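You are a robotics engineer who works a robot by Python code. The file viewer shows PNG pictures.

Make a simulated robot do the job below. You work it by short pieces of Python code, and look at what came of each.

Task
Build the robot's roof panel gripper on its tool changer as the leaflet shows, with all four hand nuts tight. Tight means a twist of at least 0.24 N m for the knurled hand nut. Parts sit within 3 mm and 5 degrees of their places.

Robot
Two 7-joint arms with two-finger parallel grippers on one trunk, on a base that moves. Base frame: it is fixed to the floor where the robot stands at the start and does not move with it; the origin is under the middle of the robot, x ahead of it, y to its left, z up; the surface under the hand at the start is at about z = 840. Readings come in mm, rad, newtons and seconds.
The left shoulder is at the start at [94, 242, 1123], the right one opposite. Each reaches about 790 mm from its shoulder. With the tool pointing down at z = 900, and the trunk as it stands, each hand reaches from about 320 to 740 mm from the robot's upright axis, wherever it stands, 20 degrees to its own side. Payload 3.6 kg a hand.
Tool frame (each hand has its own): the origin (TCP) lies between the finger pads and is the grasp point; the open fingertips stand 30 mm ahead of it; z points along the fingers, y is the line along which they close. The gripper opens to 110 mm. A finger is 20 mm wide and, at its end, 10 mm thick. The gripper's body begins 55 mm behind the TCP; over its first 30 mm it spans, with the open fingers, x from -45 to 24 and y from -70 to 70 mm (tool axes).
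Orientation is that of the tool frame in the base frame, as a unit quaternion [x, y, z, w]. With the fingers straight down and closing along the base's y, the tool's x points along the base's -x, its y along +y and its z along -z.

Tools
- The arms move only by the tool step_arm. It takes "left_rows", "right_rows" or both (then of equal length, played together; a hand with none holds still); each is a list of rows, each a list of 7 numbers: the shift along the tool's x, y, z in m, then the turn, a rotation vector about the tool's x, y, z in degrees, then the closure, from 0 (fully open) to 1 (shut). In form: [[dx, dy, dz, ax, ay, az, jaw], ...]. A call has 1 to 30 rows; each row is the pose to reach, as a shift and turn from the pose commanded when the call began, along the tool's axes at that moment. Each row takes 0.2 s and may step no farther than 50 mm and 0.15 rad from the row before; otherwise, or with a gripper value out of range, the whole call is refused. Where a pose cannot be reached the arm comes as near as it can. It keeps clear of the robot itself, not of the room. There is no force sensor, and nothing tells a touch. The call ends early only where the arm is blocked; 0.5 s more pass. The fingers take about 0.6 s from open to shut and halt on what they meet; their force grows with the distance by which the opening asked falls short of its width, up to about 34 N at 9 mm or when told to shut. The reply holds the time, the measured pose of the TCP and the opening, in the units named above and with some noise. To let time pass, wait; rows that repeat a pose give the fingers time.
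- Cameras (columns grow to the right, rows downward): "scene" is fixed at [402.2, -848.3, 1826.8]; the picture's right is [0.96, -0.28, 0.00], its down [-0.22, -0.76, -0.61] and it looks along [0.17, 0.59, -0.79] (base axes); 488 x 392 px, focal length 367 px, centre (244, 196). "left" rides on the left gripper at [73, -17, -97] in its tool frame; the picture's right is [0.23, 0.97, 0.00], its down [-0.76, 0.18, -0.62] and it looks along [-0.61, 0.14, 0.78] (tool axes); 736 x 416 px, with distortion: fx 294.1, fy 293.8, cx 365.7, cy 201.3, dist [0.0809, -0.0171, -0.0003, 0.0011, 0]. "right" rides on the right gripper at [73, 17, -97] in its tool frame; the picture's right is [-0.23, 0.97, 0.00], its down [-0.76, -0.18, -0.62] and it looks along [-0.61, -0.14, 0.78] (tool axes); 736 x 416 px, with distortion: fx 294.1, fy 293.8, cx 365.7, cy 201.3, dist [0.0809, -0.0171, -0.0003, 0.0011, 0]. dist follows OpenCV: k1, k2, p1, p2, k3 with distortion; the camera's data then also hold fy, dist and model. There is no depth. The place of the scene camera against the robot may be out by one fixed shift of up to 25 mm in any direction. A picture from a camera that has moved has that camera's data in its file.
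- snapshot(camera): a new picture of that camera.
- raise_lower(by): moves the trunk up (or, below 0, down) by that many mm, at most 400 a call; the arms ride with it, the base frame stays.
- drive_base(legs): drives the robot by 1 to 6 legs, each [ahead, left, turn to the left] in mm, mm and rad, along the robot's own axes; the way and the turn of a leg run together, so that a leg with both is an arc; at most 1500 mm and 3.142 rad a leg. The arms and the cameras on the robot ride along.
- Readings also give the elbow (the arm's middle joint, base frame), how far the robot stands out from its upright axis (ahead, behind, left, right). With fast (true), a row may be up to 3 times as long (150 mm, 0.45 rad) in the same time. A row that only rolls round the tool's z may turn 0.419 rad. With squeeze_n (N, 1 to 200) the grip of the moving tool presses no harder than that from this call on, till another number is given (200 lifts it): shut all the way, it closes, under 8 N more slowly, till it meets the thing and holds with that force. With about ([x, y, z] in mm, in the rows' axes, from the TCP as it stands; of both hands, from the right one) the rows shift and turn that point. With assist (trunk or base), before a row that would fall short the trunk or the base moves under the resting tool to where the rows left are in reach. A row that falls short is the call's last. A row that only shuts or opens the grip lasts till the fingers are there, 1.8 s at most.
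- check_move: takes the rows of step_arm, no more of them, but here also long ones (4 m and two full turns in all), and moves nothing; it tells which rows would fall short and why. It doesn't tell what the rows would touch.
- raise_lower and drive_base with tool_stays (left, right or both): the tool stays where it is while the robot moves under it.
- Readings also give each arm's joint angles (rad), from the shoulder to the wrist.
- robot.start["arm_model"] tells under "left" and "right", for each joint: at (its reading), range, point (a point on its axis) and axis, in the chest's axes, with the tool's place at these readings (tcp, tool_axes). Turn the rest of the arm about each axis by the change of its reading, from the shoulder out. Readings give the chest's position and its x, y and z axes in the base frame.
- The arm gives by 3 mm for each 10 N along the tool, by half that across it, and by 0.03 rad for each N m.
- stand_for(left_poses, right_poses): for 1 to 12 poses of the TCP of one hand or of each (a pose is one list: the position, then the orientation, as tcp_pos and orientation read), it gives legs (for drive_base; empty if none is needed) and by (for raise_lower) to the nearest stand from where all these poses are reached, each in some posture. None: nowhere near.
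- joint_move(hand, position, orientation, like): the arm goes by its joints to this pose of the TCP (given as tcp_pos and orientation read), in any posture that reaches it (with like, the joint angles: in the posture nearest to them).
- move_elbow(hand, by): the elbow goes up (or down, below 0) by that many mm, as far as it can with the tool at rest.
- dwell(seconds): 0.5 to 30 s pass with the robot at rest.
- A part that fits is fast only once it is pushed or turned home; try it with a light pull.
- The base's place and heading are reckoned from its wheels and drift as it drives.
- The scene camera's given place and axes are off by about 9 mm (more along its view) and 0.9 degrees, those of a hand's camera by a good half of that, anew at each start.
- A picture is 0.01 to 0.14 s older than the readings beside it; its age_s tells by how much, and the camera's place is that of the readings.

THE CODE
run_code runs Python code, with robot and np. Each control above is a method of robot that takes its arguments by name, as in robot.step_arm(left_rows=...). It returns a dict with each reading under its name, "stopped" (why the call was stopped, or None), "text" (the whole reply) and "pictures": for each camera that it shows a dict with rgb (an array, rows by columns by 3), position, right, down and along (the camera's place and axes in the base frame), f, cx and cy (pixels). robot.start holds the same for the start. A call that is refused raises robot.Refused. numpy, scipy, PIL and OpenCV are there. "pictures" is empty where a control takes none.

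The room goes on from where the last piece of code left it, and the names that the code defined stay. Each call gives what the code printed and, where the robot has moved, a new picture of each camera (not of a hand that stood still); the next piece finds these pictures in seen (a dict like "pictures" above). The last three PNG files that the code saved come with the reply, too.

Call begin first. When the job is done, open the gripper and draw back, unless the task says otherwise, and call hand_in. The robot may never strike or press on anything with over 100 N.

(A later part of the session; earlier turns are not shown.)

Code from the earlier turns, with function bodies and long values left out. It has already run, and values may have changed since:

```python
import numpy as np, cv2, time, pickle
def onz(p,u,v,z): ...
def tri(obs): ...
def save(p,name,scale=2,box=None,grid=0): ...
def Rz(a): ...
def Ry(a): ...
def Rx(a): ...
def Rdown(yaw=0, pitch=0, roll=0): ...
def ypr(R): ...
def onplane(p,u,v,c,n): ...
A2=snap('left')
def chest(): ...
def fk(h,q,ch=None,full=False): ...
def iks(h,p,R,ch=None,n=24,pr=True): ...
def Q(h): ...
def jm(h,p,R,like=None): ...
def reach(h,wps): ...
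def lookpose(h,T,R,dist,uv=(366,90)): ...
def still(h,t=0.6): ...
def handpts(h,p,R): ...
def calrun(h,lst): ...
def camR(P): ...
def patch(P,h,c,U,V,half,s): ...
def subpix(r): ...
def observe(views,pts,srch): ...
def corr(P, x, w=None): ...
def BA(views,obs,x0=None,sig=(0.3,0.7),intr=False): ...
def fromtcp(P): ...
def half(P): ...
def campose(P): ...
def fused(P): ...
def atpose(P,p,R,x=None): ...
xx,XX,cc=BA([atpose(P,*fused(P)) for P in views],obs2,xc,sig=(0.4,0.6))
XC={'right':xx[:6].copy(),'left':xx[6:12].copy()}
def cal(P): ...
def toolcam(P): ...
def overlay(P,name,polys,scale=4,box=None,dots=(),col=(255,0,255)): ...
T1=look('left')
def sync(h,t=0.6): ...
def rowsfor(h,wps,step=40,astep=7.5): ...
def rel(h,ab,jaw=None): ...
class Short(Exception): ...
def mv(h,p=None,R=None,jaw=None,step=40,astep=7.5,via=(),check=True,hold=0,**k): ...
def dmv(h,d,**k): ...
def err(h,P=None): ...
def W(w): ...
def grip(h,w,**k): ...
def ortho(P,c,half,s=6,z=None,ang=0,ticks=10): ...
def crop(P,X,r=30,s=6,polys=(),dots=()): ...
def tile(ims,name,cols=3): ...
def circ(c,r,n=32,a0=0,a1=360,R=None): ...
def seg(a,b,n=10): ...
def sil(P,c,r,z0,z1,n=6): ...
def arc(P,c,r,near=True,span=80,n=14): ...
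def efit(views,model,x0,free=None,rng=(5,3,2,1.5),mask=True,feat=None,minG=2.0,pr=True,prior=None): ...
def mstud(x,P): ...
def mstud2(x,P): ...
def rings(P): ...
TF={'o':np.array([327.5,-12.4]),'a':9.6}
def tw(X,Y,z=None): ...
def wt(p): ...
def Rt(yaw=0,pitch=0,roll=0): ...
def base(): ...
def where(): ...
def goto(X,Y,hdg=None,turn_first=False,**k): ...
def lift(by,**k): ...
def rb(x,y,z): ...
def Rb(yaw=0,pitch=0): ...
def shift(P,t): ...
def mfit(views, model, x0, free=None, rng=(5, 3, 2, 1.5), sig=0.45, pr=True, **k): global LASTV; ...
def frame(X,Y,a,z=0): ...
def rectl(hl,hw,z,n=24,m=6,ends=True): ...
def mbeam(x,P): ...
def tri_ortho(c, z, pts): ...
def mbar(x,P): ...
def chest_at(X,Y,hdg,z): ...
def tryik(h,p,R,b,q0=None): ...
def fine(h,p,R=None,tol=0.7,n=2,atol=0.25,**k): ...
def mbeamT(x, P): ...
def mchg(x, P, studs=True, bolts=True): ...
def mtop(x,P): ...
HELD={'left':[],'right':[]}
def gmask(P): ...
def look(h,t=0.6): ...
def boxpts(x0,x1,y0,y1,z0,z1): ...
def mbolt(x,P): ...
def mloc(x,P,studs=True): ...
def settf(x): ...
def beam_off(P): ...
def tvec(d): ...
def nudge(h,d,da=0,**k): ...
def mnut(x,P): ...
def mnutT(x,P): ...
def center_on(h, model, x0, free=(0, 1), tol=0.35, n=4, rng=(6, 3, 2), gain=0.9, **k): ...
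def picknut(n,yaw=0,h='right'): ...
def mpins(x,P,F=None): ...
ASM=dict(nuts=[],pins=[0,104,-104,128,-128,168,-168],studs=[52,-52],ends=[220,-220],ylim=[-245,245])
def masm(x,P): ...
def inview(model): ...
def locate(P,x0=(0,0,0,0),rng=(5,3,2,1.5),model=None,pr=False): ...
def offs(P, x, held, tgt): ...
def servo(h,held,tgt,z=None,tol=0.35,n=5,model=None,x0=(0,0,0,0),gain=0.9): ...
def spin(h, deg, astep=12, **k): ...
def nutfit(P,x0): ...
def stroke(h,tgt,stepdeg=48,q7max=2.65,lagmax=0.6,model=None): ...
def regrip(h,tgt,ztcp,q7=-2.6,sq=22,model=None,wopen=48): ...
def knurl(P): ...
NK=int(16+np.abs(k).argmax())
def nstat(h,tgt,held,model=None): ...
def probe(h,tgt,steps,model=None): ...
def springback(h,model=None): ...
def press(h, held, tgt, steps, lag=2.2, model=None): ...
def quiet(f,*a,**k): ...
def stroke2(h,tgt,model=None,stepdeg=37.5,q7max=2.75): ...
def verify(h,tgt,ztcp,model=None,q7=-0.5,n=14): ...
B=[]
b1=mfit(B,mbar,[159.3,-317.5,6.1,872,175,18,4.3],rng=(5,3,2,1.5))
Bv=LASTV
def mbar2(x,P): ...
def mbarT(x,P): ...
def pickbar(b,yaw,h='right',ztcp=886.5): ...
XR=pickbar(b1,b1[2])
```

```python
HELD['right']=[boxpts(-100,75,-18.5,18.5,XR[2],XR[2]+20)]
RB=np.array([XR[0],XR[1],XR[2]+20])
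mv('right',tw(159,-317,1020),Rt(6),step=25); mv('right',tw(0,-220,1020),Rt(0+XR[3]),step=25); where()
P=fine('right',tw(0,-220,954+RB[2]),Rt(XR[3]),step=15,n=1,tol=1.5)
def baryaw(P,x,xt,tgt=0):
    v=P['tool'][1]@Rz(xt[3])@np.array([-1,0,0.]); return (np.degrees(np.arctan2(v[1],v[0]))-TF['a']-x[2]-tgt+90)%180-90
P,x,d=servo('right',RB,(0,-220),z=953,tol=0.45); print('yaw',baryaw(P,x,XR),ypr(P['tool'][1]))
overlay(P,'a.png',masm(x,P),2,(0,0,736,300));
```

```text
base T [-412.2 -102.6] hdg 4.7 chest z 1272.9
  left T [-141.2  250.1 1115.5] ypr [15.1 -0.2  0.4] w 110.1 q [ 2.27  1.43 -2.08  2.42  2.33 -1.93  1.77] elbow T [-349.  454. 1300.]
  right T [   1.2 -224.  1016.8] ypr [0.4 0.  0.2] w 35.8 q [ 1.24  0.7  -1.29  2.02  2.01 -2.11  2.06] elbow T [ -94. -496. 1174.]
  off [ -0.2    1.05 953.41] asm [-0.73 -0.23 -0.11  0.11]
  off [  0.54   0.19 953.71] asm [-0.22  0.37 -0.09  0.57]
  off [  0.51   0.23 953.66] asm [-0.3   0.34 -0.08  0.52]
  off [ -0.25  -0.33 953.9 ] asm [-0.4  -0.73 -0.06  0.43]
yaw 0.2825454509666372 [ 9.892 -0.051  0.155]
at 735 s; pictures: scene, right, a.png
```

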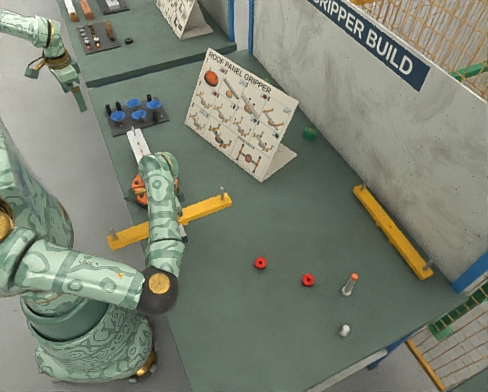

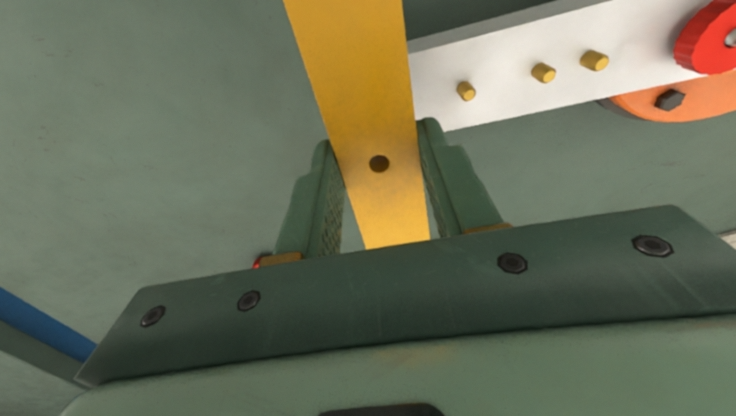

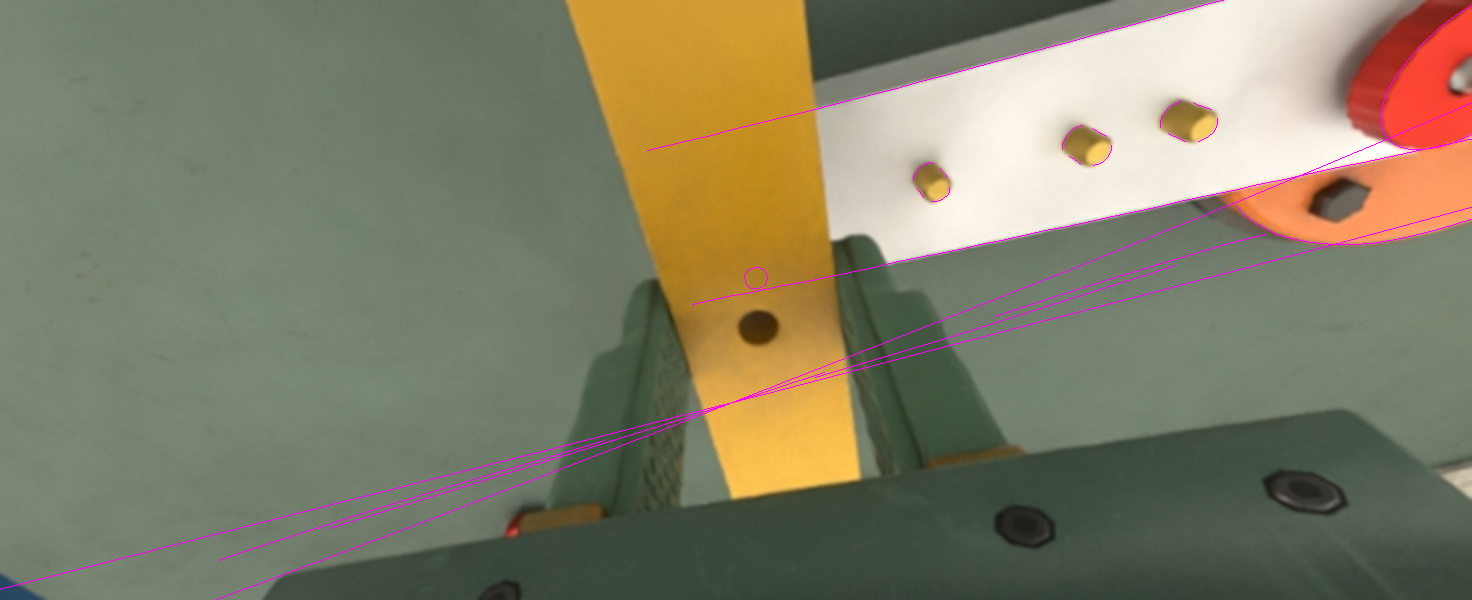

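```python
def proj(p,X):
    X=np.atleast_2d(np.array(X,float))-np.array(p['position'])
    z=np.maximum(X@np.array(p['along']),1.0); x=X@np.array(p['right'])/z; y=X@np.array(p['down'])/z
    if p.get('dist') is not None:
        k1,k2,p1,p2,k3=p['dist']; r2=x*x+y*y; ins=r2<2.6; r2=np.minimum(r2,2.6); s=1+k1*r2+k2*r2*r2
        x,y=x*s+ins*(2*p1*x*y+p2*(r2+2*x*x)), y*s+ins*(p1*(r2+2*y*y)+2*p2*x*y)
    return np.stack([p['f']*x+p['cx'],p.get('fy',p['f'])*y+p['cy']],1)
nudge('right',[0.2,0.3,-1.5],-0.25)
P,d,lag=press('right',RB,(0,-220),[2,2,2,3,4,5,5],lag=2.0)
xt=efit([dict(toolcam(P),occ=[])],mbarT,XR,free=[0,1,2,3,4],rng=(5,3,2)); print('yaw',baryaw(P,locate(P),xt))
```

```text
at [ -0.25   0.63 950.76] behind 0.3 tilt [ 0.12  0.16 -0.03] asm [ 0.1  0.4 -0.  -0.1]
  at [ -0.58   0.08 948.17] behind -0.3 tilt [ 0.06  0.18 -0.03] asm [-0.7 -0.3 -0.  -1.7]
  at [ -0.81   0.64 947.29] behind 1.1 tilt [ 0.08  0.13 -0.04] asm [-1.4 -1.  -0.   0.8]
  at [ -0.27   0.69 943.4 ] behind 0.2 tilt [0.13 0.14 0.01] asm [-0.4 -0.5 -0.   0.2]
  at [  0.34   0.02 939.45] behind 0.3 tilt [ 0.09  0.08 -0.06] asm [-0.7 -0.3 -0.1 -0.9]
  at [ -0.77  -0.02 935.38] behind 1.0 tilt [ 0.08  0.09 -0.03] asm [-1.5  0.7 -0.   0.4]
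  at [ -0.36  -0.49 929.67] behind 0.3 tilt [0.17 0.21 0.02] asm [-0.7  0.4 -0.  -0.2]
fit [ 0.55 -0.01 14.5   0.3  -0.07  0.  ] n 56 / 80 mad 0.26 px
yaw -0.20331536026486674
at 743 s; pictures: scene, right
```

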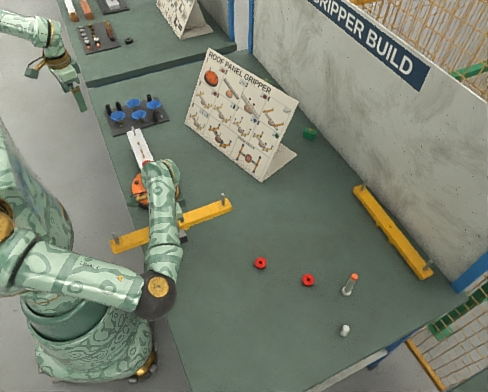

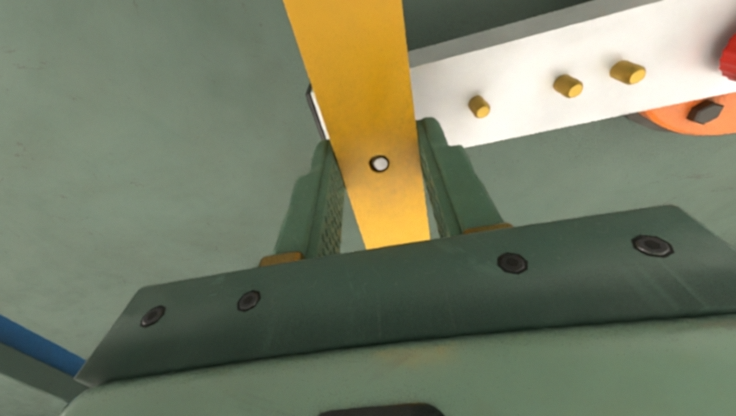

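```python
nudge('right',[0.3,0,0],0.1)
P,d,lag=press('right',RB,(0,-220),[5,2,2,3,3,3,2,1.5,1.5],lag=2.0)
xt=efit([dict(toolcam(P),occ=[])],mbarT,XR,free=[0,1,2,3,4],rng=(5,3,2)); print('yaw',baryaw(P,locate(P),xt))
```

```text
at [  0.55  -0.16 925.49] behind 0.6 tilt [ 0.17  0.21 -0.17] asm [-0.5  0.7 -0.1 -0.7]
  at [  0.46  -0.11 923.58] behind 0.7 tilt [ 0.1   0.16 -0.09] asm [-0.2  0.1  0.  -0. ]
  at [ -0.26  -0.51 921.79] behind 0.9 tilt [ 0.11  0.15 -0.09] asm [-0.8 -0.2 -0.   0.2]
  at [  0.4   -0.57 918.75] behind 0.3 tilt [ 0.13  0.25 -0.17] asm [-1.  -0.1 -0.1 -0.4]
  at [  0.04   0.01 915.15] behind -0.4 tilt [ 0.16  0.05 -0.06] asm [-0.1 -0.5 -0.1 -1.3]
  at [  0.11  -0.49 912.37] behind 0.2 tilt [ 0.15  0.11 -0.14] asm [-0.8 -0.1 -0.1  0.3]
  at [  0.33  -0.52 910.64] behind 0.5 tilt [ 0.1   0.24 -0.02] asm [-1.2  0.2  0.   0.8]
  at [ -0.58  -0.46 909.89] behind 1.2 tilt [ 0.03 -0.02 -0.14] asm [ 1.   0.4 -0.2 -0.7]
  at [ -0.58  -0.49 909.91] behind 2.5 tilt [-0.11 -0.03 -0.03] asm [-0.3  0.5 -0.1 -0.8]
fit [ 0.73  0.03 14.27  0.27 -0.14  0.  ] n 54 / 80 mad 0.15 px
yaw -0.0847021687308569
at 753 s; pictures: scene, right
```

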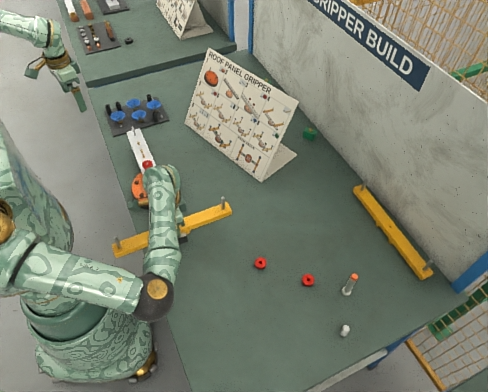

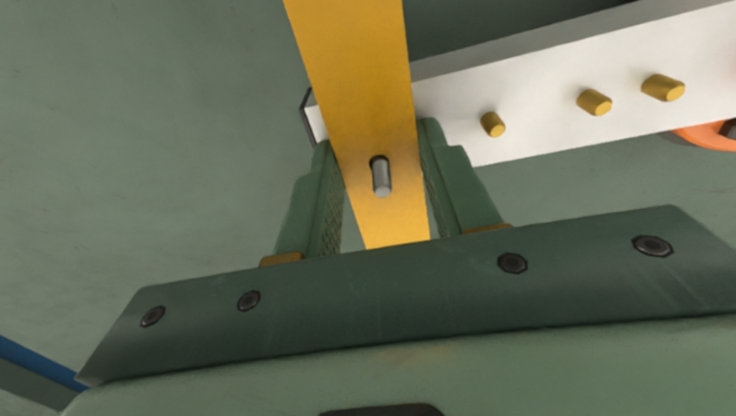

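```python
nudge('right',[0,0,2]); grip('right',54); HELD['right']=[]; nudge('right',[0,0,60],step=20); sync('right')
mv('right',tw(0,-220,1090),Rt(0),jaw=0); P=look('right'); BAR1V=[P]
mv('right',tw(-20,-110,1100),Rt(175,0)); 
try:
    mv('right',tw(-40,-110,1090),Rt(185,35))
except Short as e: print(e)
P=look('right'); where(); ax0=base()[0]; overlay(P,'a.png',rings(P),2,(0,0,736,300)); TORSO=P
mv('right',tw(-20,-110,1100),Rt(175,0)); mv('right',tw(60,-300,1100),Rt(40,10)); mv('right',tw(250,-330,1080),Rt(35,42)); G1=look('right'); where(); save(G1,'b.png',2,grid=50)
```

```text
base T [-412.2 -102.6] hdg 4.7 chest z 1273.5
  left T [-141.7  249.5 1114.9] ypr [15.1 -0.2  0.3] w 110.1 q [ 2.27  1.43 -2.08  2.42  2.33 -1.93  1.77] elbow T [-348.  455. 1302.]
  right T [ -37.6 -112.2 1093.1] ypr [-174.8   34.8   -0.5] w 110.1 q [ 1.55  0.29 -1.5   1.52  2.86 -2.24 -1.04] elbow T [ -34. -373. 1242.]
base T [-412.2 -102.6] hdg 4.7 chest z 1271.5
  left T [-141.8  249.4 1115. ] ypr [15.1 -0.2  0.3] w 110.1 q [ 2.27  1.43 -2.08  2.42  2.33 -1.93  1.77] elbow T [-348.  455. 1302.]
  right T [ 251.1 -330.6 1081.8] ypr [34.8 41.9  0.1] w 110.1 q [ 1.45  0.88 -1.41  1.4   1.72 -0.96  0.23] elbow T [-107. -541. 1228.]
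at 772 s; pictures: scene, right, a.png, b.png
```

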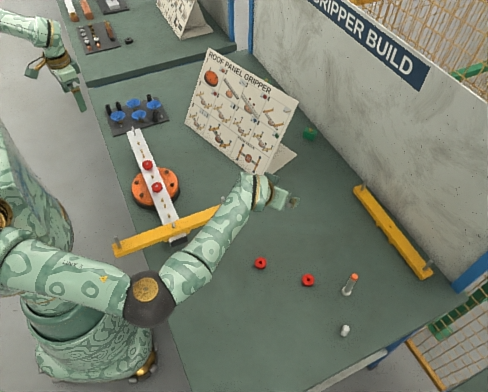

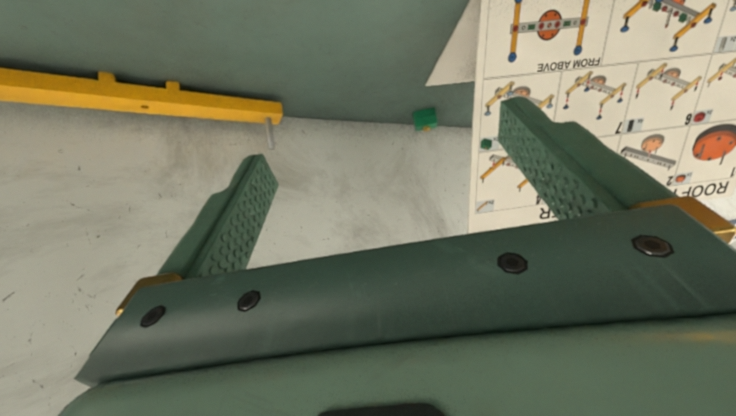

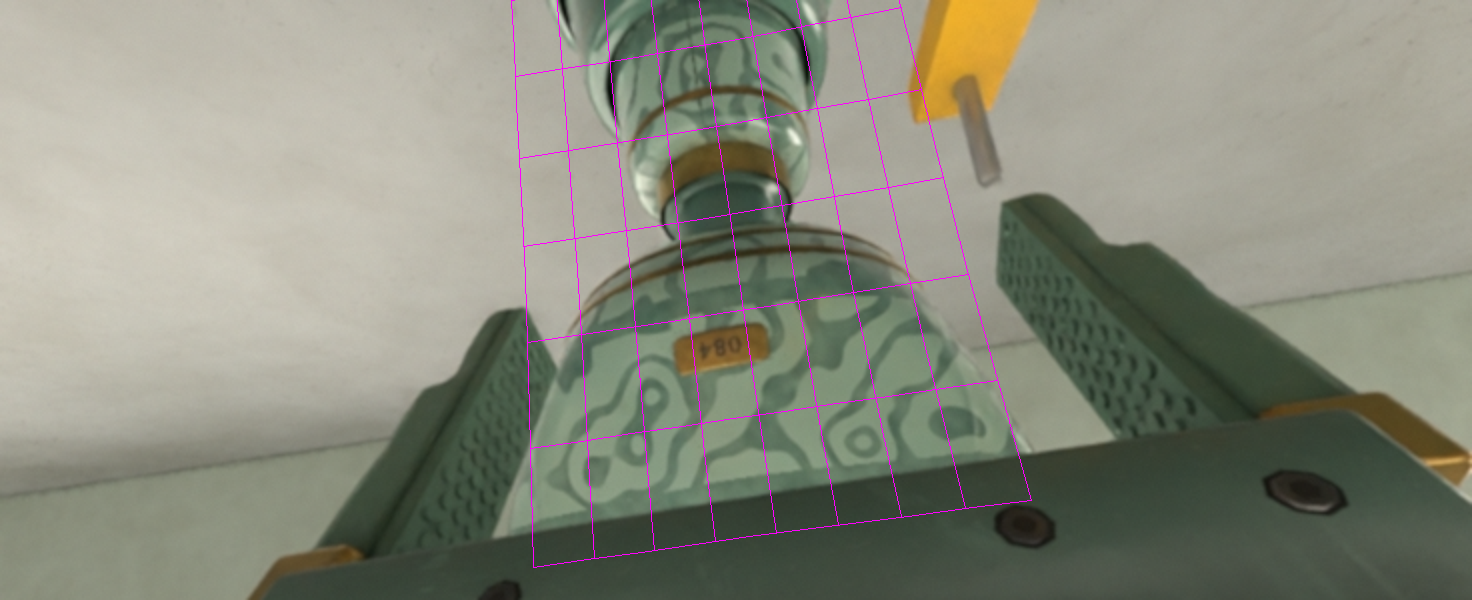

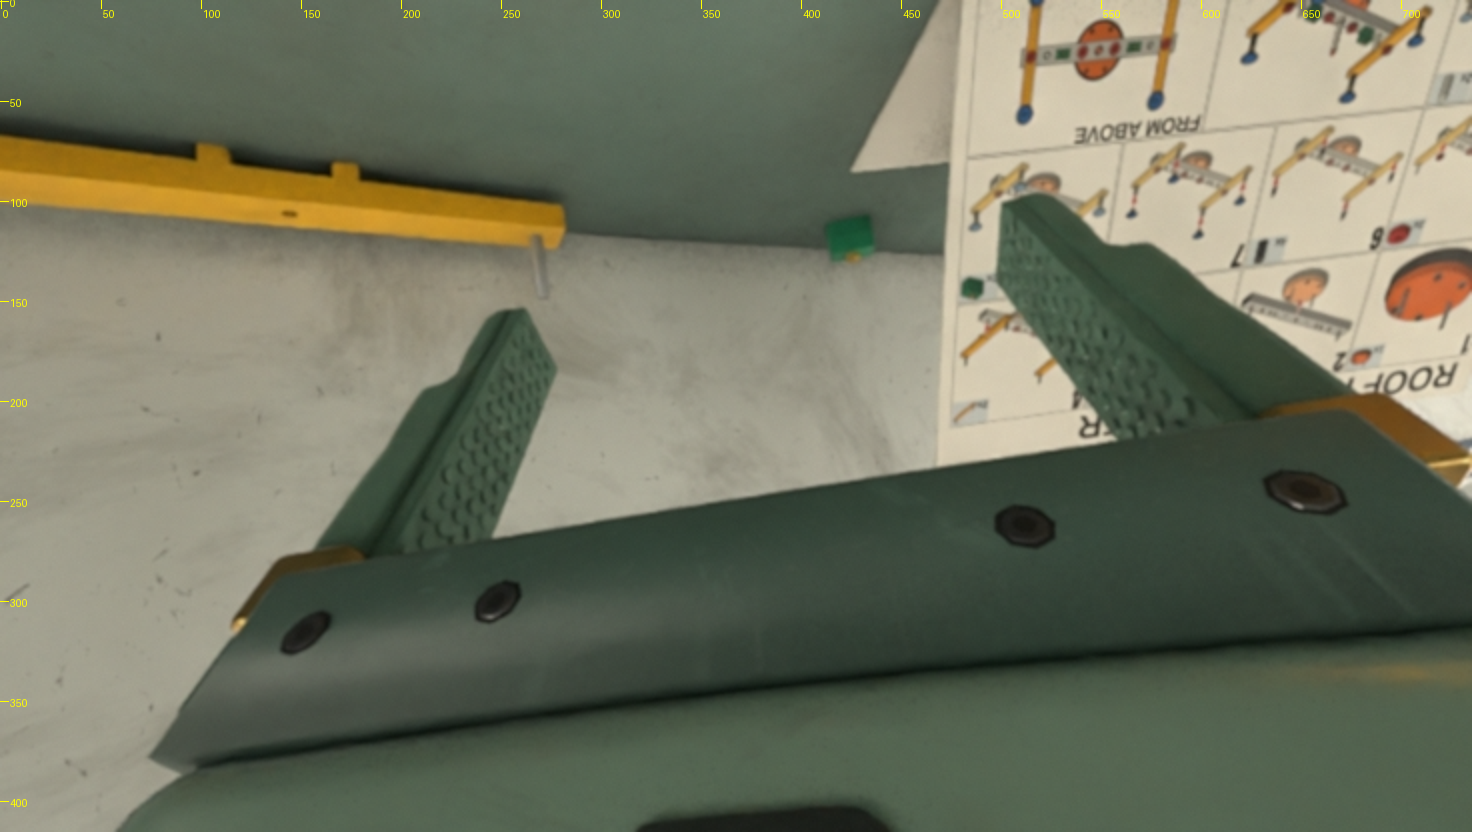

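```python
mv('right',tw(300,-300,1000),Rt(42,48)); G2=look('right'); where()
g=onz(G1,425,119,855); print(wt(g))
tile([crop(P,g,(30,25),10) for P in(G1,G2)],'a.png',2); save(G2,'b.png',2,grid=50)
print('foot corner',wt(onz(G1,425.5,85,842)))
print('max arm',[round(float(np.linalg.norm(np.diff(fk('right',[0.5,1.2,-0.5,q4,1,1,0],full=True)[2][[1,5]],axis=0))),1) for q4 in(0.035,0.1,0.2,0.3,0.5)])
```

```text
base T [-412.2 -102.6] hdg 4.7 chest z 1271.5
  left T [-141.8  249.3 1115. ] ypr [15.1 -0.2  0.3] w 110.1 q [ 2.27  1.43 -2.08  2.42  2.33 -1.93  1.77] elbow T [-348.  455. 1302.]
  right T [ 298.1 -300.2 1000. ] ypr [41.8 48.   0. ] w 110.1 q [ 1.25  0.63 -1.26  0.97  1.88 -0.78 -0.36] elbow T [ -80. -478. 1172.]
[608.572  11.744 855.   ]
foot corner [517.105 -52.952 842.   ]
max arm [600.9, 602.1, 602.8, 601.9, 595.7]
at 774 s; pictures: scene, right, a.png, b.png
```

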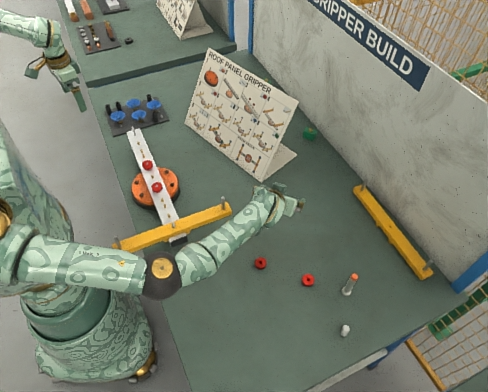

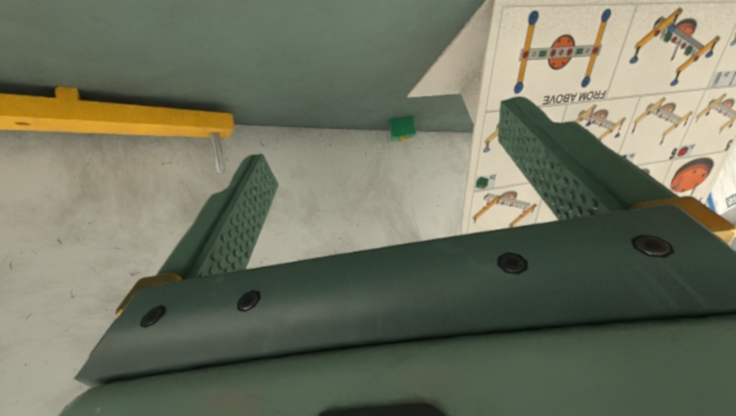

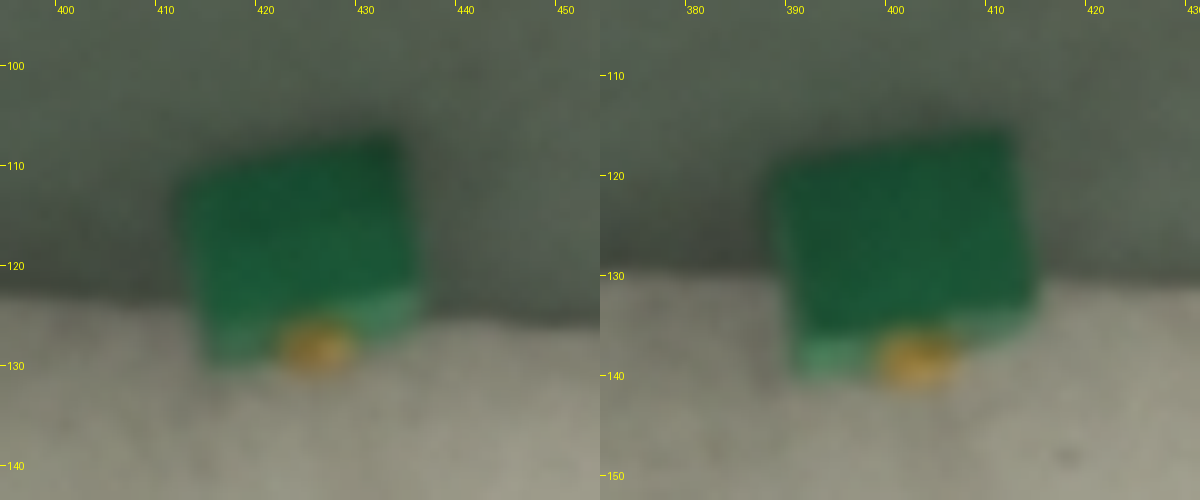

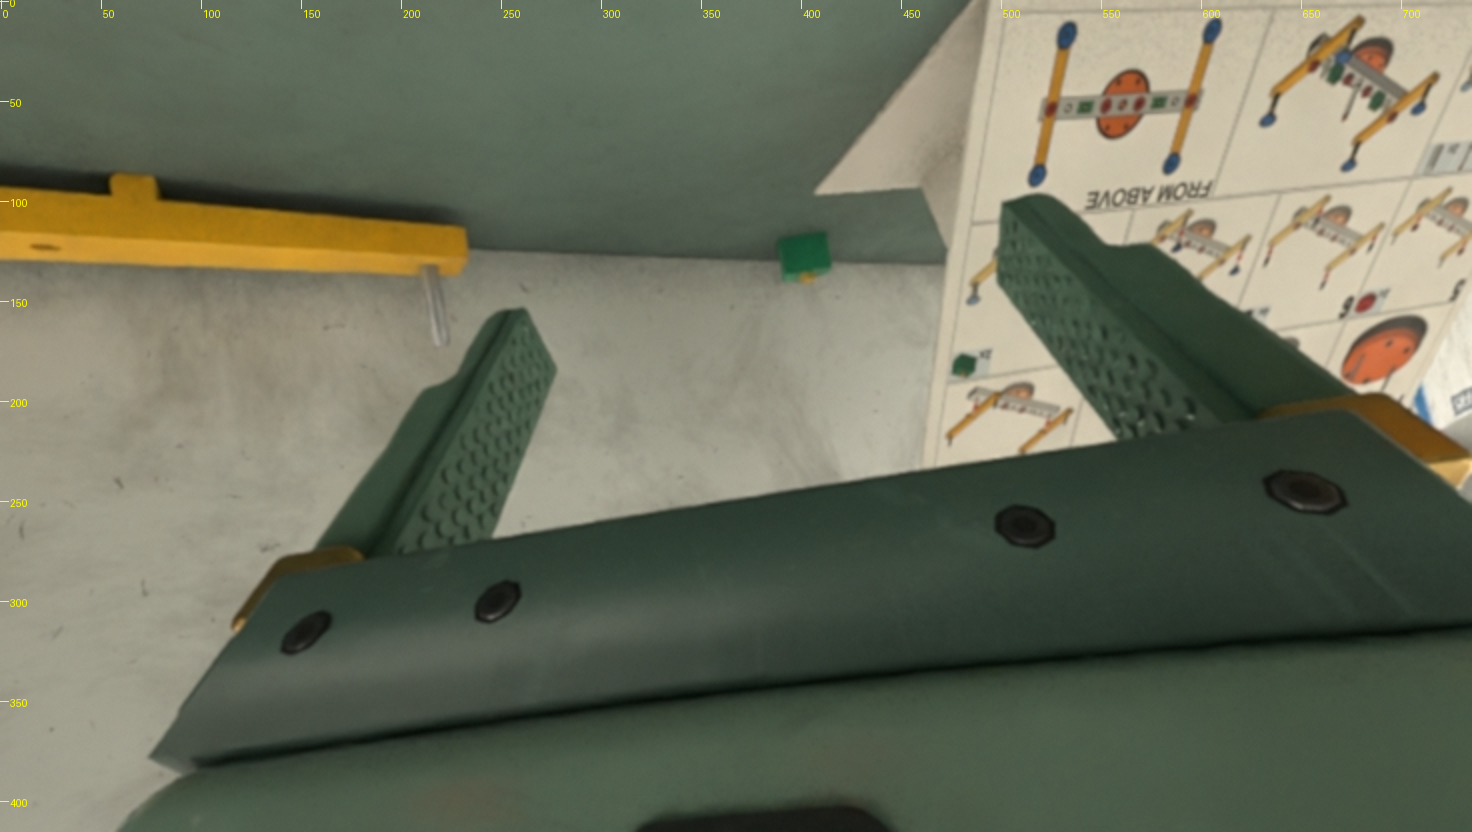

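```python
for P,a,b in [(G1,(412,111.5),(434.5,106.5)),(G2,(388,118.5),(413,115))]:
    A_,B_=wt(onz(P,*a,840)),wt(onz(P,*b,840)); print(A_,B_,np.linalg.norm(A_-B_),np.degrees(np.arctan2(*(B_-A_)[1::-1])))
print(wt(tri([(G1,426,128.5),(G2,403,139)])[0]), wt(onz(G1,426,128.5,876)), wt(onz(G2,403,139,876)))
c_=XX.mean(0)+[1.7,5,0]; n_=np.linalg.svd(XX-XX.mean(0))[2][2]
for P,uv in [(G2,(493,0)),(G2,(477,100)),(G2,(461,230)),(G1,(480,0)),(G1,(468,230))]: print('edge',wt(onplane(P,*uv,c_,n_)))
print('support',wt(onz(G2,460,93,842)),'foot',wt(onz(G2,407,96,842)))
print('wall',wt(onz(G2,300,126,840)),wt(onz(G2,450,131.5,840)))
```

```text
[608.643 -18.044 840.   ] [583.447  20.268 840.   ] 45.85490025283453 123.33110254601716
[602.156 -24.5   840.   ] [580.826  17.07  840.   ] 46.72382300798446 117.16281978286393
[614.627  14.596 873.371] [609.311  10.11  876.   ] [607.07    7.337 876.   ]
edge [ 336.143 -119.024  847.058]
edge [ 373.951 -106.844  915.655]
edge [ 443.814  -80.161 1044.751]
edge [ 342.536 -115.69   859.371]
edge [ 474.168  -69.526 1100.304]
support [487.848  30.603 842.   ] foot [514.048 -57.252 842.   ]
wall [ 654.947 -172.077  840.   ] [656.839 206.647 840.   ]
at 774 s; pictures: none, as the robot has not moved
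```

```python
Pl=atpose(dict(T1),tw(-224.5,495,1116.9),Rt(21.7),XC['left'])
print('left leg foot',wt(onz(Pl,368,55,0)),'neighbour',wt(onz(Pl,413,92,0)),'corner',wt(onz(Pl,402,182,840)))
print('green2',wt(onz(cal(dict(A2,h='left',tcp=(np.array([521.7,483.8,1177.]),Rdown(10.24,19.9,0.07)))),279,137,876)+[1.7,5,0]))
def Rtop(yaw,pitch): return Rt(yaw,pitch)@Rz(180)
def gpose(c,yaw,pitch,fw=6):
    R=Rtop(yaw,pitch); tipz=844.5+10*np.sin(np.radians(pitch)); tip=tw(c[0]+fw*np.cos(np.radians(yaw)),c[1]+fw*np.sin(np.radians(yaw)),tipz); return tip-30*R[:,2],R
for b in [(-320,400,-70,1140),(-320,380,-60,1140)]:
  for yw,pt in[(-10,45),(-10,55)]:
    print(b,yw,pt); o=iks('left',*gpose((605,345),yw,pt),ch=chest_at(*b),n=8,pr=False)
    for q,m,el in o[:3]: print('   ',q.round(2),round(m,2),wt(el).round(0))
for b in [(-320,-290,68,1140)]:
  for yw,pt in[(50,60),(55,62),(50,55)]:
    p,R=gpose((607,7),yw,pt); print(b,yw,pt,wt(p-190*R[:,2])); o=iks('right',p,R,ch=chest_at(*b),n=8,pr=False)
    for q,m,el in o[:3]: print('   ',q.round(2),round(m,2),wt(el).round(0))
```

```text
left leg foot [-70.893 615.161   0.   ] neighbour [-64.484 842.628   0.   ] corner [-105.975  653.971  840.   ]
green2 [594.724 353.257 876.   ]
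(-320, 400, -70, 1140) -10 45
    [-0.27  1.2   0.57  1.15  1.05 -0.95 -2.24] 0.76 [ 210.  518. 1038.]
    [ 0.98  1.66 -1.39  1.15 -2.16  0.52  0.94] 0.7 [ 235.  499. 1140.]
    [-0.52  1.32  0.57  1.15 -2.44  0.82  0.58] 0.43 [ 219.  521. 1073.]
(-320, 400, -70, 1140) -10 55
    [-0.37  1.13  0.6   1.26  0.73 -0.79 -2.05] 0.78 [ 196.  535. 1023.]
    [-0.47  1.19  0.59  1.26 -2.79  0.74  0.8 ] 0.07 [ 202.  537. 1042.]
(-320, 380, -60, 1140) -10 45
    [ 0.4   1.26 -0.17  1.12  1.05 -0.95 -2.18] 0.82 [ 216.  526. 1043.]
    [ 1.14  1.45 -1.3   1.12 -2.32  0.71  0.76] 0.54 [ 230.  522. 1103.]
    [ 0.8   1.42 -0.88  1.12 -2.38  0.77  0.7 ] 0.48 [ 228.  525. 1090.]
(-320, 380, -60, 1140) -10 55
    [ 0.19  1.29 -0.13  1.23  0.72 -0.76 -1.88] 1.12 [ 209.  545. 1047.]
    [ 0.97  1.48 -1.24  1.23 -2.76  0.61  1.28] 0.1 [ 226.  534. 1103.]
    [ 0.37  1.41 -0.49  1.23 -2.77  0.68  1.09] 0.09 [ 219.  542. 1079.]
(-320, -290, 68, 1140) 50 60 [ 488.389 -134.355  963.16 ]
    [ 1.    0.95 -0.34  0.45 -1.67  0.61 -1.02] 0.42 [ 227. -243. 1024.]
    [ 1.26  1.07 -1.42  0.45 -0.53  0.42 -1.23] 0.42 [ 238. -246. 1055.]
(-320, -290, 68, 1140) 55 62 [ 499.025 -147.204  956.613]
(-320, -290, 68, 1140) 50 55 [ 495.018 -126.455  978.878]
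    [ 1.16  0.94 -0.53  0.31 -1.67  0.69 -1.03] 0.28 [ 230. -222. 1045.]
    [ 1.33  1.   -1.45  0.31 -0.76  0.56 -1.11] 0.28 [ 234. -223. 1058.]
at 774 s; pictures: none, as the robot has not moved
```

```python
mv('right',tw(120,-330,1100),Rt(20,10)); mv('right',rb(330,-330,1130),Rb(0,0))
goto(-440,-102); goto(-440,400); goto(-345,400,-68,turn_first=True)
mv('left',tw(200,450,1180),Rt(-10,10)); G3=look('left'); where(); save(G3,'a.png',2,grid=50)
```

```text
base T [-441.3 -104.4] hdg 5.0 chest z 1272.6
  left T [-170.1  250.3 1114.6] ypr [15.1 -0.2  0.3] w 110.1 q [ 2.27  1.43 -2.08  2.42  2.33 -1.92  1.77] elbow T [-375.  456. 1297.]
  right T [ -82.7 -405.6 1128.5] ypr [ 5.   0.2 -0. ] w 110.1 q [ 1.99  1.38 -1.76  2.3   2.37 -2.    1.57] elbow T [-264. -631. 1293.]
base T [-440.3  406.2] hdg 4.6 chest z 1272.9
  left T [-169.3  758.1 1115.2] ypr [15.  -0.2  0.3] w 110.1 q [ 2.27  1.43 -2.08  2.42  2.33 -1.92  1.77] elbow T [-377.  961. 1299.]
  right T [ -83.3  103.9 1128.8] ypr [4.9 0.2 0.1] w 110.1 q [ 1.99  1.38 -1.76  2.3   2.37 -2.    1.57] elbow T [-263. -121. 1295.]
base T [-347.8  407.4] hdg -67.6 chest z 1274.3
  left T [  69.6  249.5 1114.3] ypr [-57.8  -0.    0.1] w 110.1 q [ 2.27  1.43 -2.08  2.42  2.33 -1.92  1.77] elbow T [ 202.  504. 1303.]
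  right T [-529.8  -27.6 1128.7] ypr [-67.9   0.2   0.1] w 110.1 q [ 1.99  1.38 -1.76  2.3   2.37 -2.    1.57] elbow T [-799.   80. 1296.]
base T [-347.8  407.4] hdg -67.6 chest z 1276.4
  left T [ 199.8  447.  1178.4] ypr [-10.2   9.9   0.2] w 110.1 q [ 1.83  2.23 -1.28  2.35  2.55 -2.4   2.02] elbow T [  80.  702. 1256.]
  right T [-529.9  -27.5 1128.8] ypr [-67.8   0.3   0. ] w 110.1 q [ 1.94  1.38 -1.71  2.3   2.36 -2.    1.58] elbow T [-799.   80. 1296.]
at 792 s; pictures: scene, right, left, a.png
```

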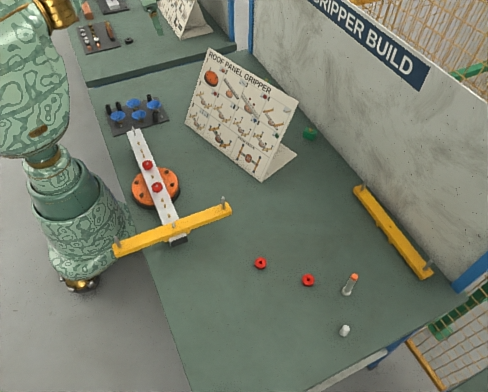

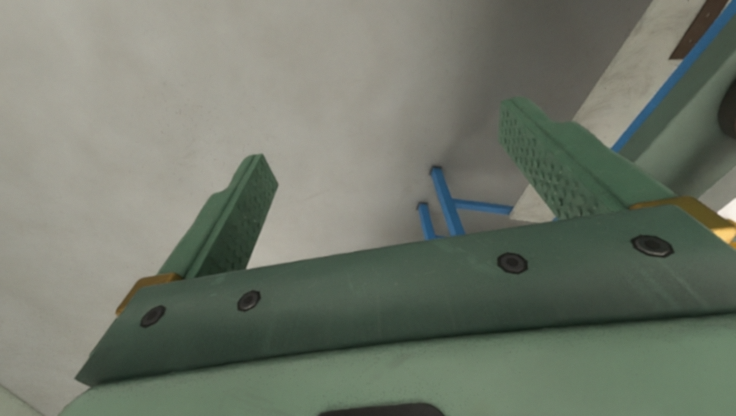

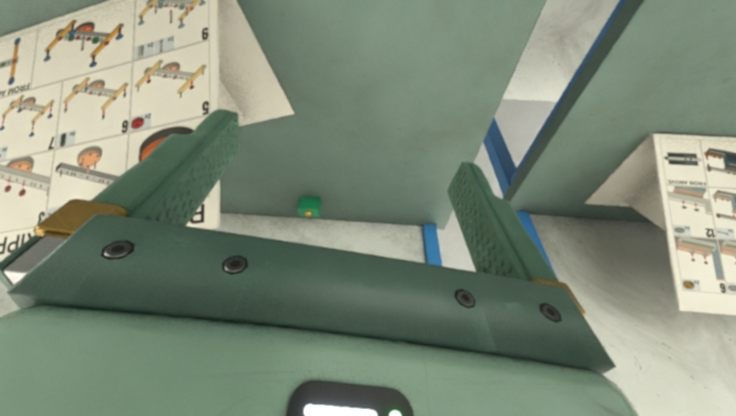

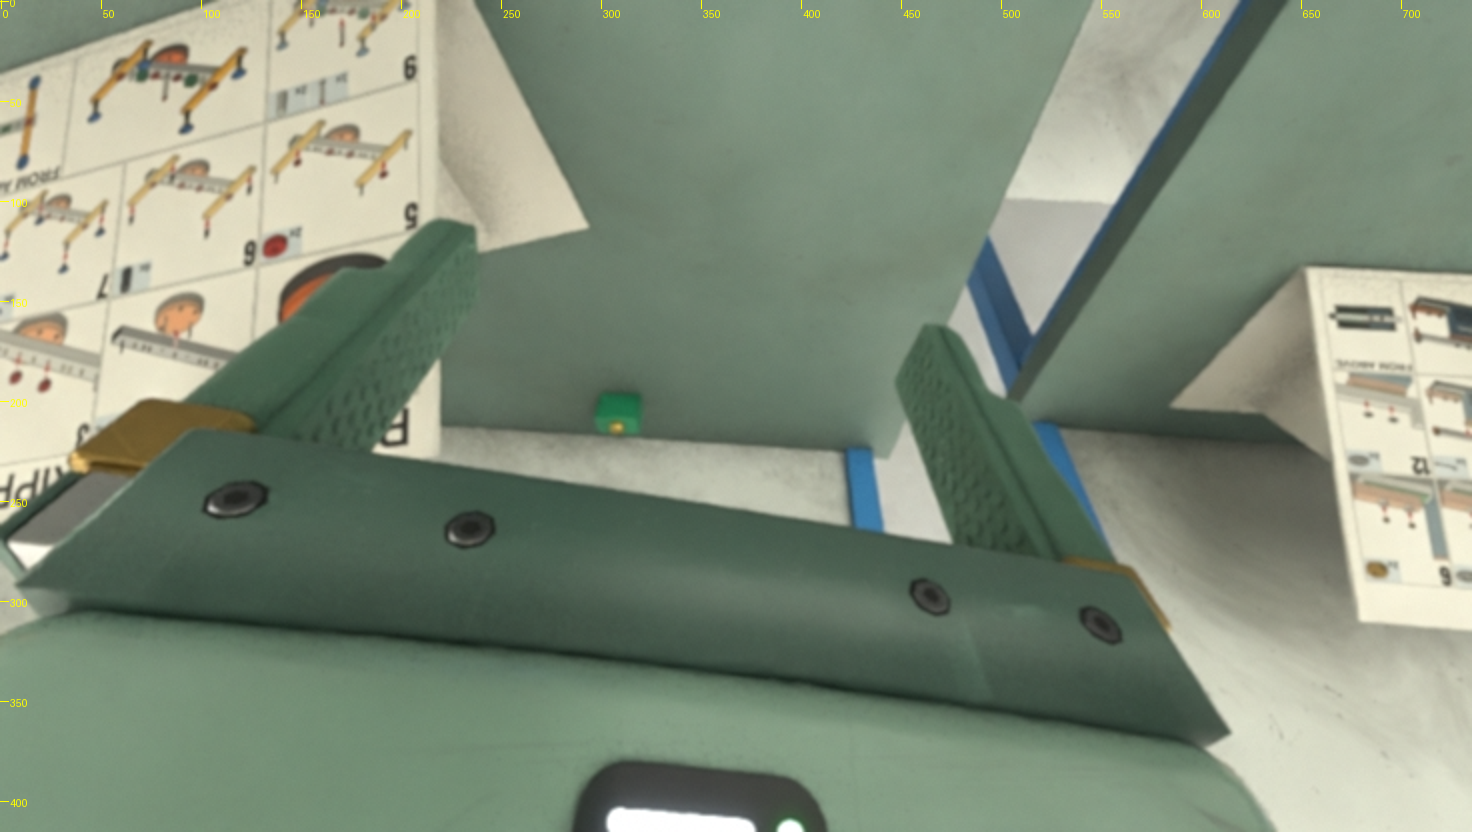

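```python
print('block',wt(onz(G3,308,213,876)),'wall',wt(onz(G3,350,218,840)),'leaflet top corner',wt(onz(G3,220,228,1110)))
mv('left',tw(300,470,1180),Rt(-10,20))
lift(-125); where()
Gs=[]
for X,Y,z,yw,pt in [(470,440,1010,-30,25),(500,380,970,-8,30)]:
    mv('left',tw(X,Y,z),Rt(yw,pt),step=30); Gs.append(look('left')); 
where()
g=tw(597,353,860)
tile([crop(P,g,(45,40),7) for P in Gs],'a.png',2)
```

```text
block [595.941 339.715 876.   ] wall [650.245 426.491 840.   ] leaflet top corner [ 333.081  325.881 1110.   ]
base T [-347.8  407.4] hdg -67.6 chest z 1148.7
  left T [ 300.6  468.9 1053.5] ypr [-10.1  20.    0.1] w 110.1 q [ 1.08  2.56 -1.19  2.13  2.11 -1.16  1.04] elbow T [  23.  661. 1309.]
  right T [-530.8  -29.2 1003.5] ypr [-67.9   0.4   0.1] w 110.1 q [ 1.61  1.47 -1.22  2.42  2.44 -2.12  1.68] elbow T [-800.   66. 1148.]
base T [-347.8  407.4] hdg -67.6 chest z 1150.3
  left T [499.6 379.1 968.8] ypr [-7.9 30.  -0. ] w 110.1 q [ 1.07  1.85 -1.17  1.41  1.72 -1.1   1.08] elbow T [ 182.  568. 1191.]
  right T [-530.6  -29.3 1003.4] ypr [-67.9   0.4   0.1] w 110.1 q [ 1.61  1.47 -1.22  2.42  2.45 -2.12  1.69] elbow T [-800.   66. 1148.]
at 801 s; pictures: scene, right, left, a.png
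```

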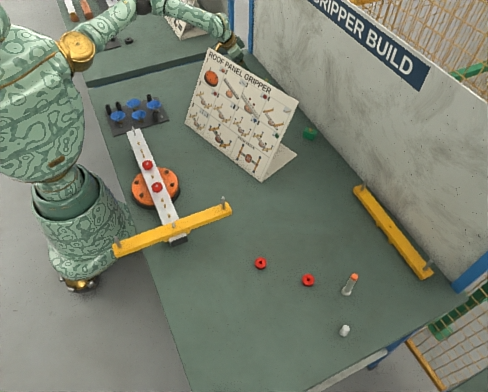

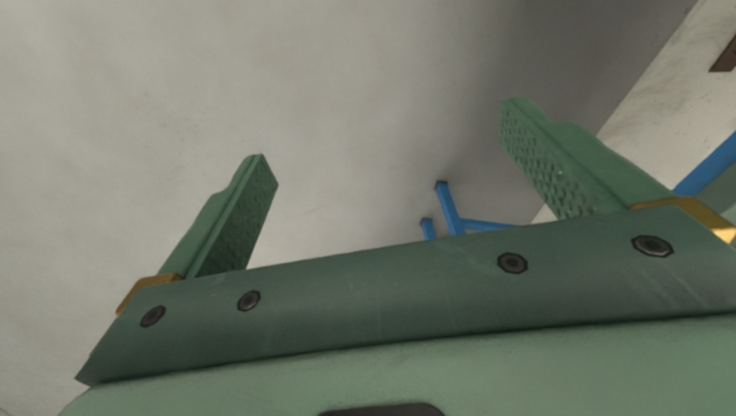

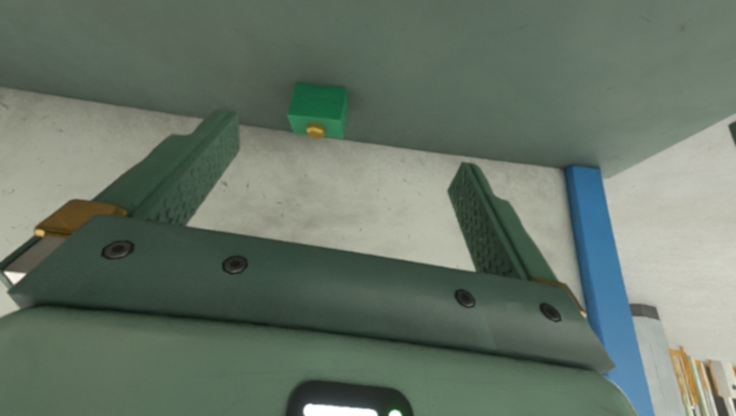

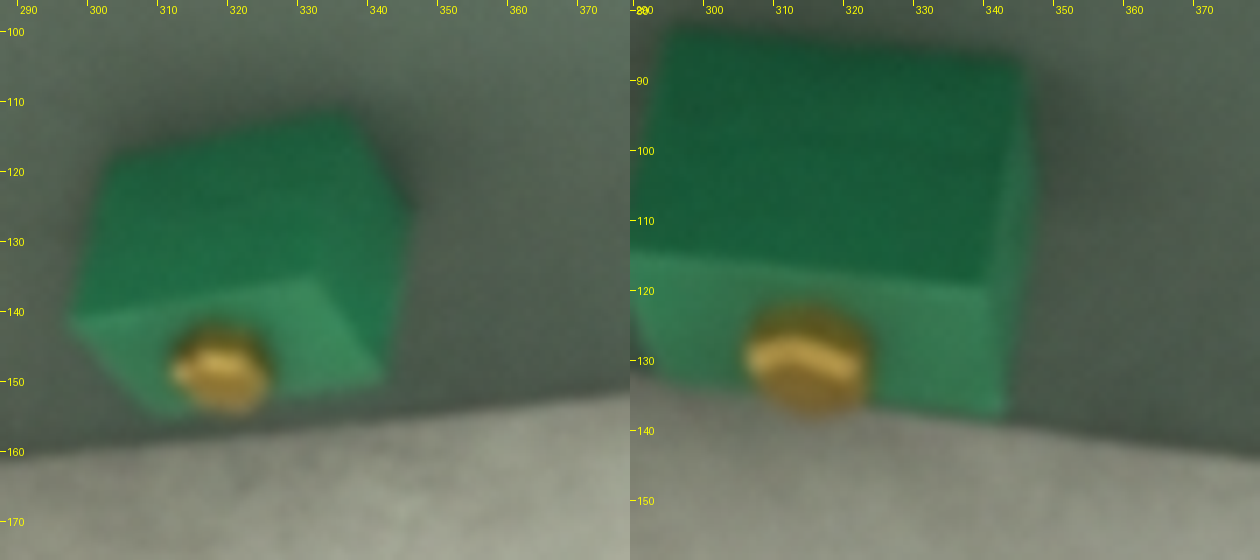

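```python
def boxedges(F,hl,hw,z0,z1,cam,n=8):
    # visible edges of a box; F maps local points to the world; cam = camera position
    o=F([0,0,0]); ex=F([1,0,0])-o; ey=F([0,1,0])-o; c=np.array([(cam-o)@ex,(cam-o)@ey]); E=[]
    for s in(1,-1):
        E+=[seg([-hl+2,s*hw,z1],[hl-2,s*hw,z1],n),seg([s*hl,-hw+2,z1],[s*hl,hw-2,z1],n)]
        if s*c[1]>hw+12: E+=[seg([-hl+2,s*hw,z0],[hl-2,s*hw,z0],n)]
        if s*c[0]>hl+12: E+=[seg([s*hl,-hw+2,z0],[s*hl,hw-2,z0],n)]
    for a in(1,-1):
        for b in(1,-1):
            if a*c[0]>hl+12 or b*c[1]>hw+12: E+=[seg([a*hl,b*hw,z0+2],[a*hl,b*hw,z1-2],n)]
    return [F(e) for e in E]
def mgreen(x,P,cam=None): return boxedges(frame(x[0],x[1],x[2]),x[4],x[5],x[6],x[3],P['position'])
def efit_fixedvis(views,model,x0,**k): return mfit(views,model,x0,**k)
print(wt(onz(Gs[1],295,82.5,840)),wt(onz(Gs[1],346,87,840)))
a_,b_=wt(onz(Gs[1],295,82.5,840)),wt(onz(Gs[1],346,87,840)); ang=np.degrees(np.arctan2(*(b_-a_)[1::-1])); c_=(a_+b_)/2+13*np.array([np.sin(np.radians(ang)),-np.cos(np.radians(ang)),0])
g2=mfit(Gs,mgreen,[c_[0],c_[1],ang,872,22.5,13,840],free=[0,1,2,3,4,5],rng=(4,3,2,1.5))
tile([crop(P,tw(g2[0],g2[1],860),(45,40),5,mgreen(g2,P)) for P in LASTV],'a.png',2)
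```

```text
[582.924 316.557 840.   ] [579.484 360.12  840.   ]
fit [594.06 340.56  93.24 873.32  21.53  13.25 840.  ] n 138 / 144 mad 0.34 px
  shifts [-0.2 -0.1  0.1  0.2  1.3 -0.1]
at 801 s; pictures: a.png
```

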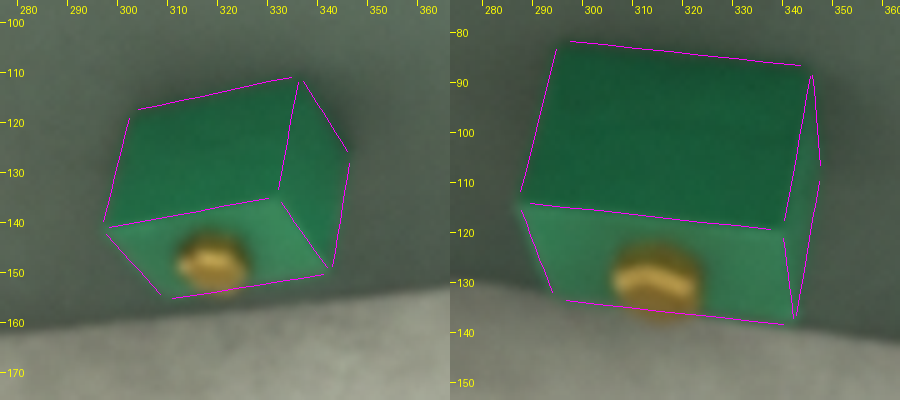

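```python
def gpose2(c,yaw,pitch,fw=6,top=False):
    R=Rt(yaw,pitch)@(Rz(180) if top else np.eye(3)); tipz=844.5+10*np.sin(np.radians(pitch)); tip=tw(c[0]+fw*np.cos(np.radians(yaw)),c[1]+fw*np.sin(np.radians(yaw)),tipz); return tip-30*R[:,2],R
p,R=gpose2(g2,3.2,35)
print(reach('left',[(p-60*R[:,2],R),(p,R)]))
P=fine('left',p-55*R[:,2],R,jaw=W(70),step=25,n=1,tol=1.5); where()
g2=efit([P],mgreen,g2,free=[0,1,2],rng=(5,3,2)); p,R=gpose2(g2,g2[2]-90,35)
P=fine('left',p,R,step=15,n=1,tol=1.5); print(err('left',P)); efit([P],mgreen,g2,free=[0,1,2],rng=(5,3,2))
print(grip('left',0,squeeze_n=200)); GP=look('left'); nudge('left',[-15,0,40],step=15); P=look('left'); where()
```

```text
(True, 'every row is in reach')
base T [-347.8  407.4] hdg -67.6 chest z 1150.3
  left T [551.2 336.5 920. ] ypr [ 3.3 35.3  0.1] w 69.9 q [ 1.04  1.54 -1.09  1.1   1.44 -1.14  1.32] elbow T [ 214.  497. 1133.]
  right T [-530.6  -29.3 1003.4] ypr [-67.9   0.4   0.1] w 110.1 q [ 1.61  1.47 -1.22  2.42  2.45 -2.12  1.69] elbow T [-800.   66. 1148.]
Traceback (most recent call last):
  File "code80", line 7, in <module>
    g2=efit([P],mgreen,g2,free=[0,1,2],rng=(5,3,2)); p,R=gpose2(g2,g2[2]-90,35)
ValueError: operands could not be broadcast together with shapes (72,2) (56,2)
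at 804 s; pictures: scene, left
```

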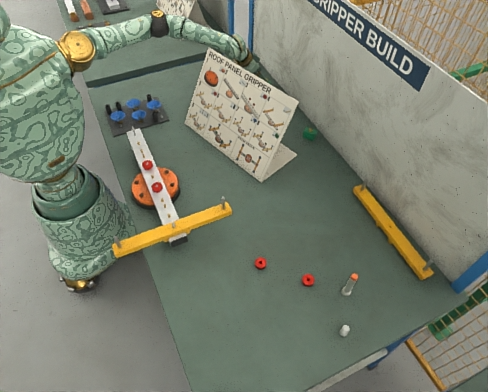

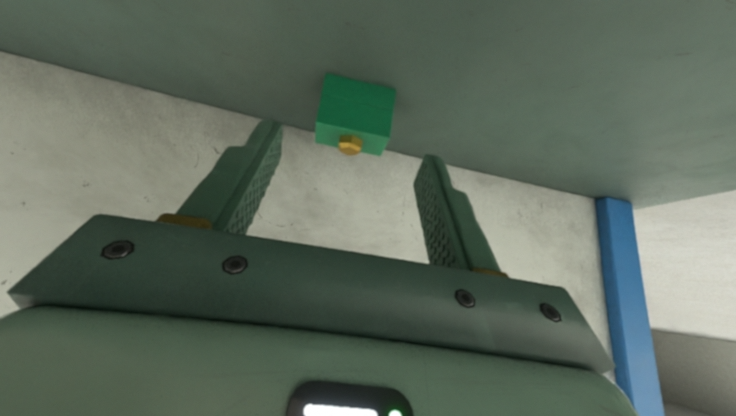

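```python
def mk_green(x0):
    F0=frame(x0[0],x0[1],x0[2]); o=F0([0,0,0]); ex=F0([1,0,0])-o; ey=F0([0,1,0])-o
    def m(x,P):
        F=frame(x[0],x[1],x[2]); cam=F([(P['position']-o)@ex,(P['position']-o)@ey,0]); I=lambda p:np.array(p,float)
        return [F(e) for e in boxedges(I,x[4],x[5],x[6],x[3],np.array([(P['position']-o)@ex,(P['position']-o)@ey,0]))] if 0 else [F(e) for e in _be(x[4],x[5],x[6],x[3],((P['position']-o)@ex,(P['position']-o)@ey))]
    return m
def _be(hl,hw,z0,z1,c,n=8):
    E=[]
    for s in(1,-1):
        E+=[seg([-hl+2,s*hw,z1],[hl-2,s*hw,z1],n),seg([s*hl,-hw+2,z1],[s*hl,hw-2,z1],n)]
        if s*c[1]>28: E+=[seg([-hl+2,s*hw,z0],[hl-2,s*hw,z0],n)]
        if s*c[0]>37: E+=[seg([s*hl,-hw+2,z0],[s*hl,hw-2,z0],n)]
    for a in(1,-1):
        for b in(1,-1):
            if a*c[0]>37 or b*c[1]>28: E+=[seg([a*hl,b*hw,z0+2],[a*hl,b*hw,z1-2],n)]
    return E
g2=efit([P],mk_green(g2),g2,free=[0,1,2],rng=(5,3,2)); p,R=gpose2(g2,g2[2]-90,35)
P=fine('left',p,R,step=15,n=1,tol=1.5); print(err('left',P)); efit([P],mk_green(g2),g2,free=[0,1,2],rng=(5,3,2))
print(grip('left',0,squeeze_n=200)); GP=look('left'); nudge('left',[-15,0,40],step=15); P=look('left'); where()
```

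```text
fit [594.67 338.6   93.86 873.32  21.53  13.25 840.  ] n 56 / 56 mad 0.32 px
(array([-1.026, -1.135,  0.554]), array([ 0.119, -0.197, -0.072]))
fit [595.05 338.3   93.73 873.32  21.53  13.25 840.  ] n 56 / 56 mad 0.44 px
43.5
base T [-347.8  407.4] hdg -67.6 chest z 1150.3
  left T [567.  337.2 914.2] ypr [ 4.3 35.  -0.4] w 43.5 q [ 1.05  1.47 -1.04  0.97  1.44 -1.13  1.23] elbow T [ 215.  483. 1120.]
  right T [-530.5  -29.4 1003.4] ypr [-67.9   0.4   0.1] w 110.1 q [ 1.61  1.47 -1.22  2.42  2.45 -2.12  1.69] elbow T [-800.   66. 1148.]
at 810 s; pictures: scene, left
```

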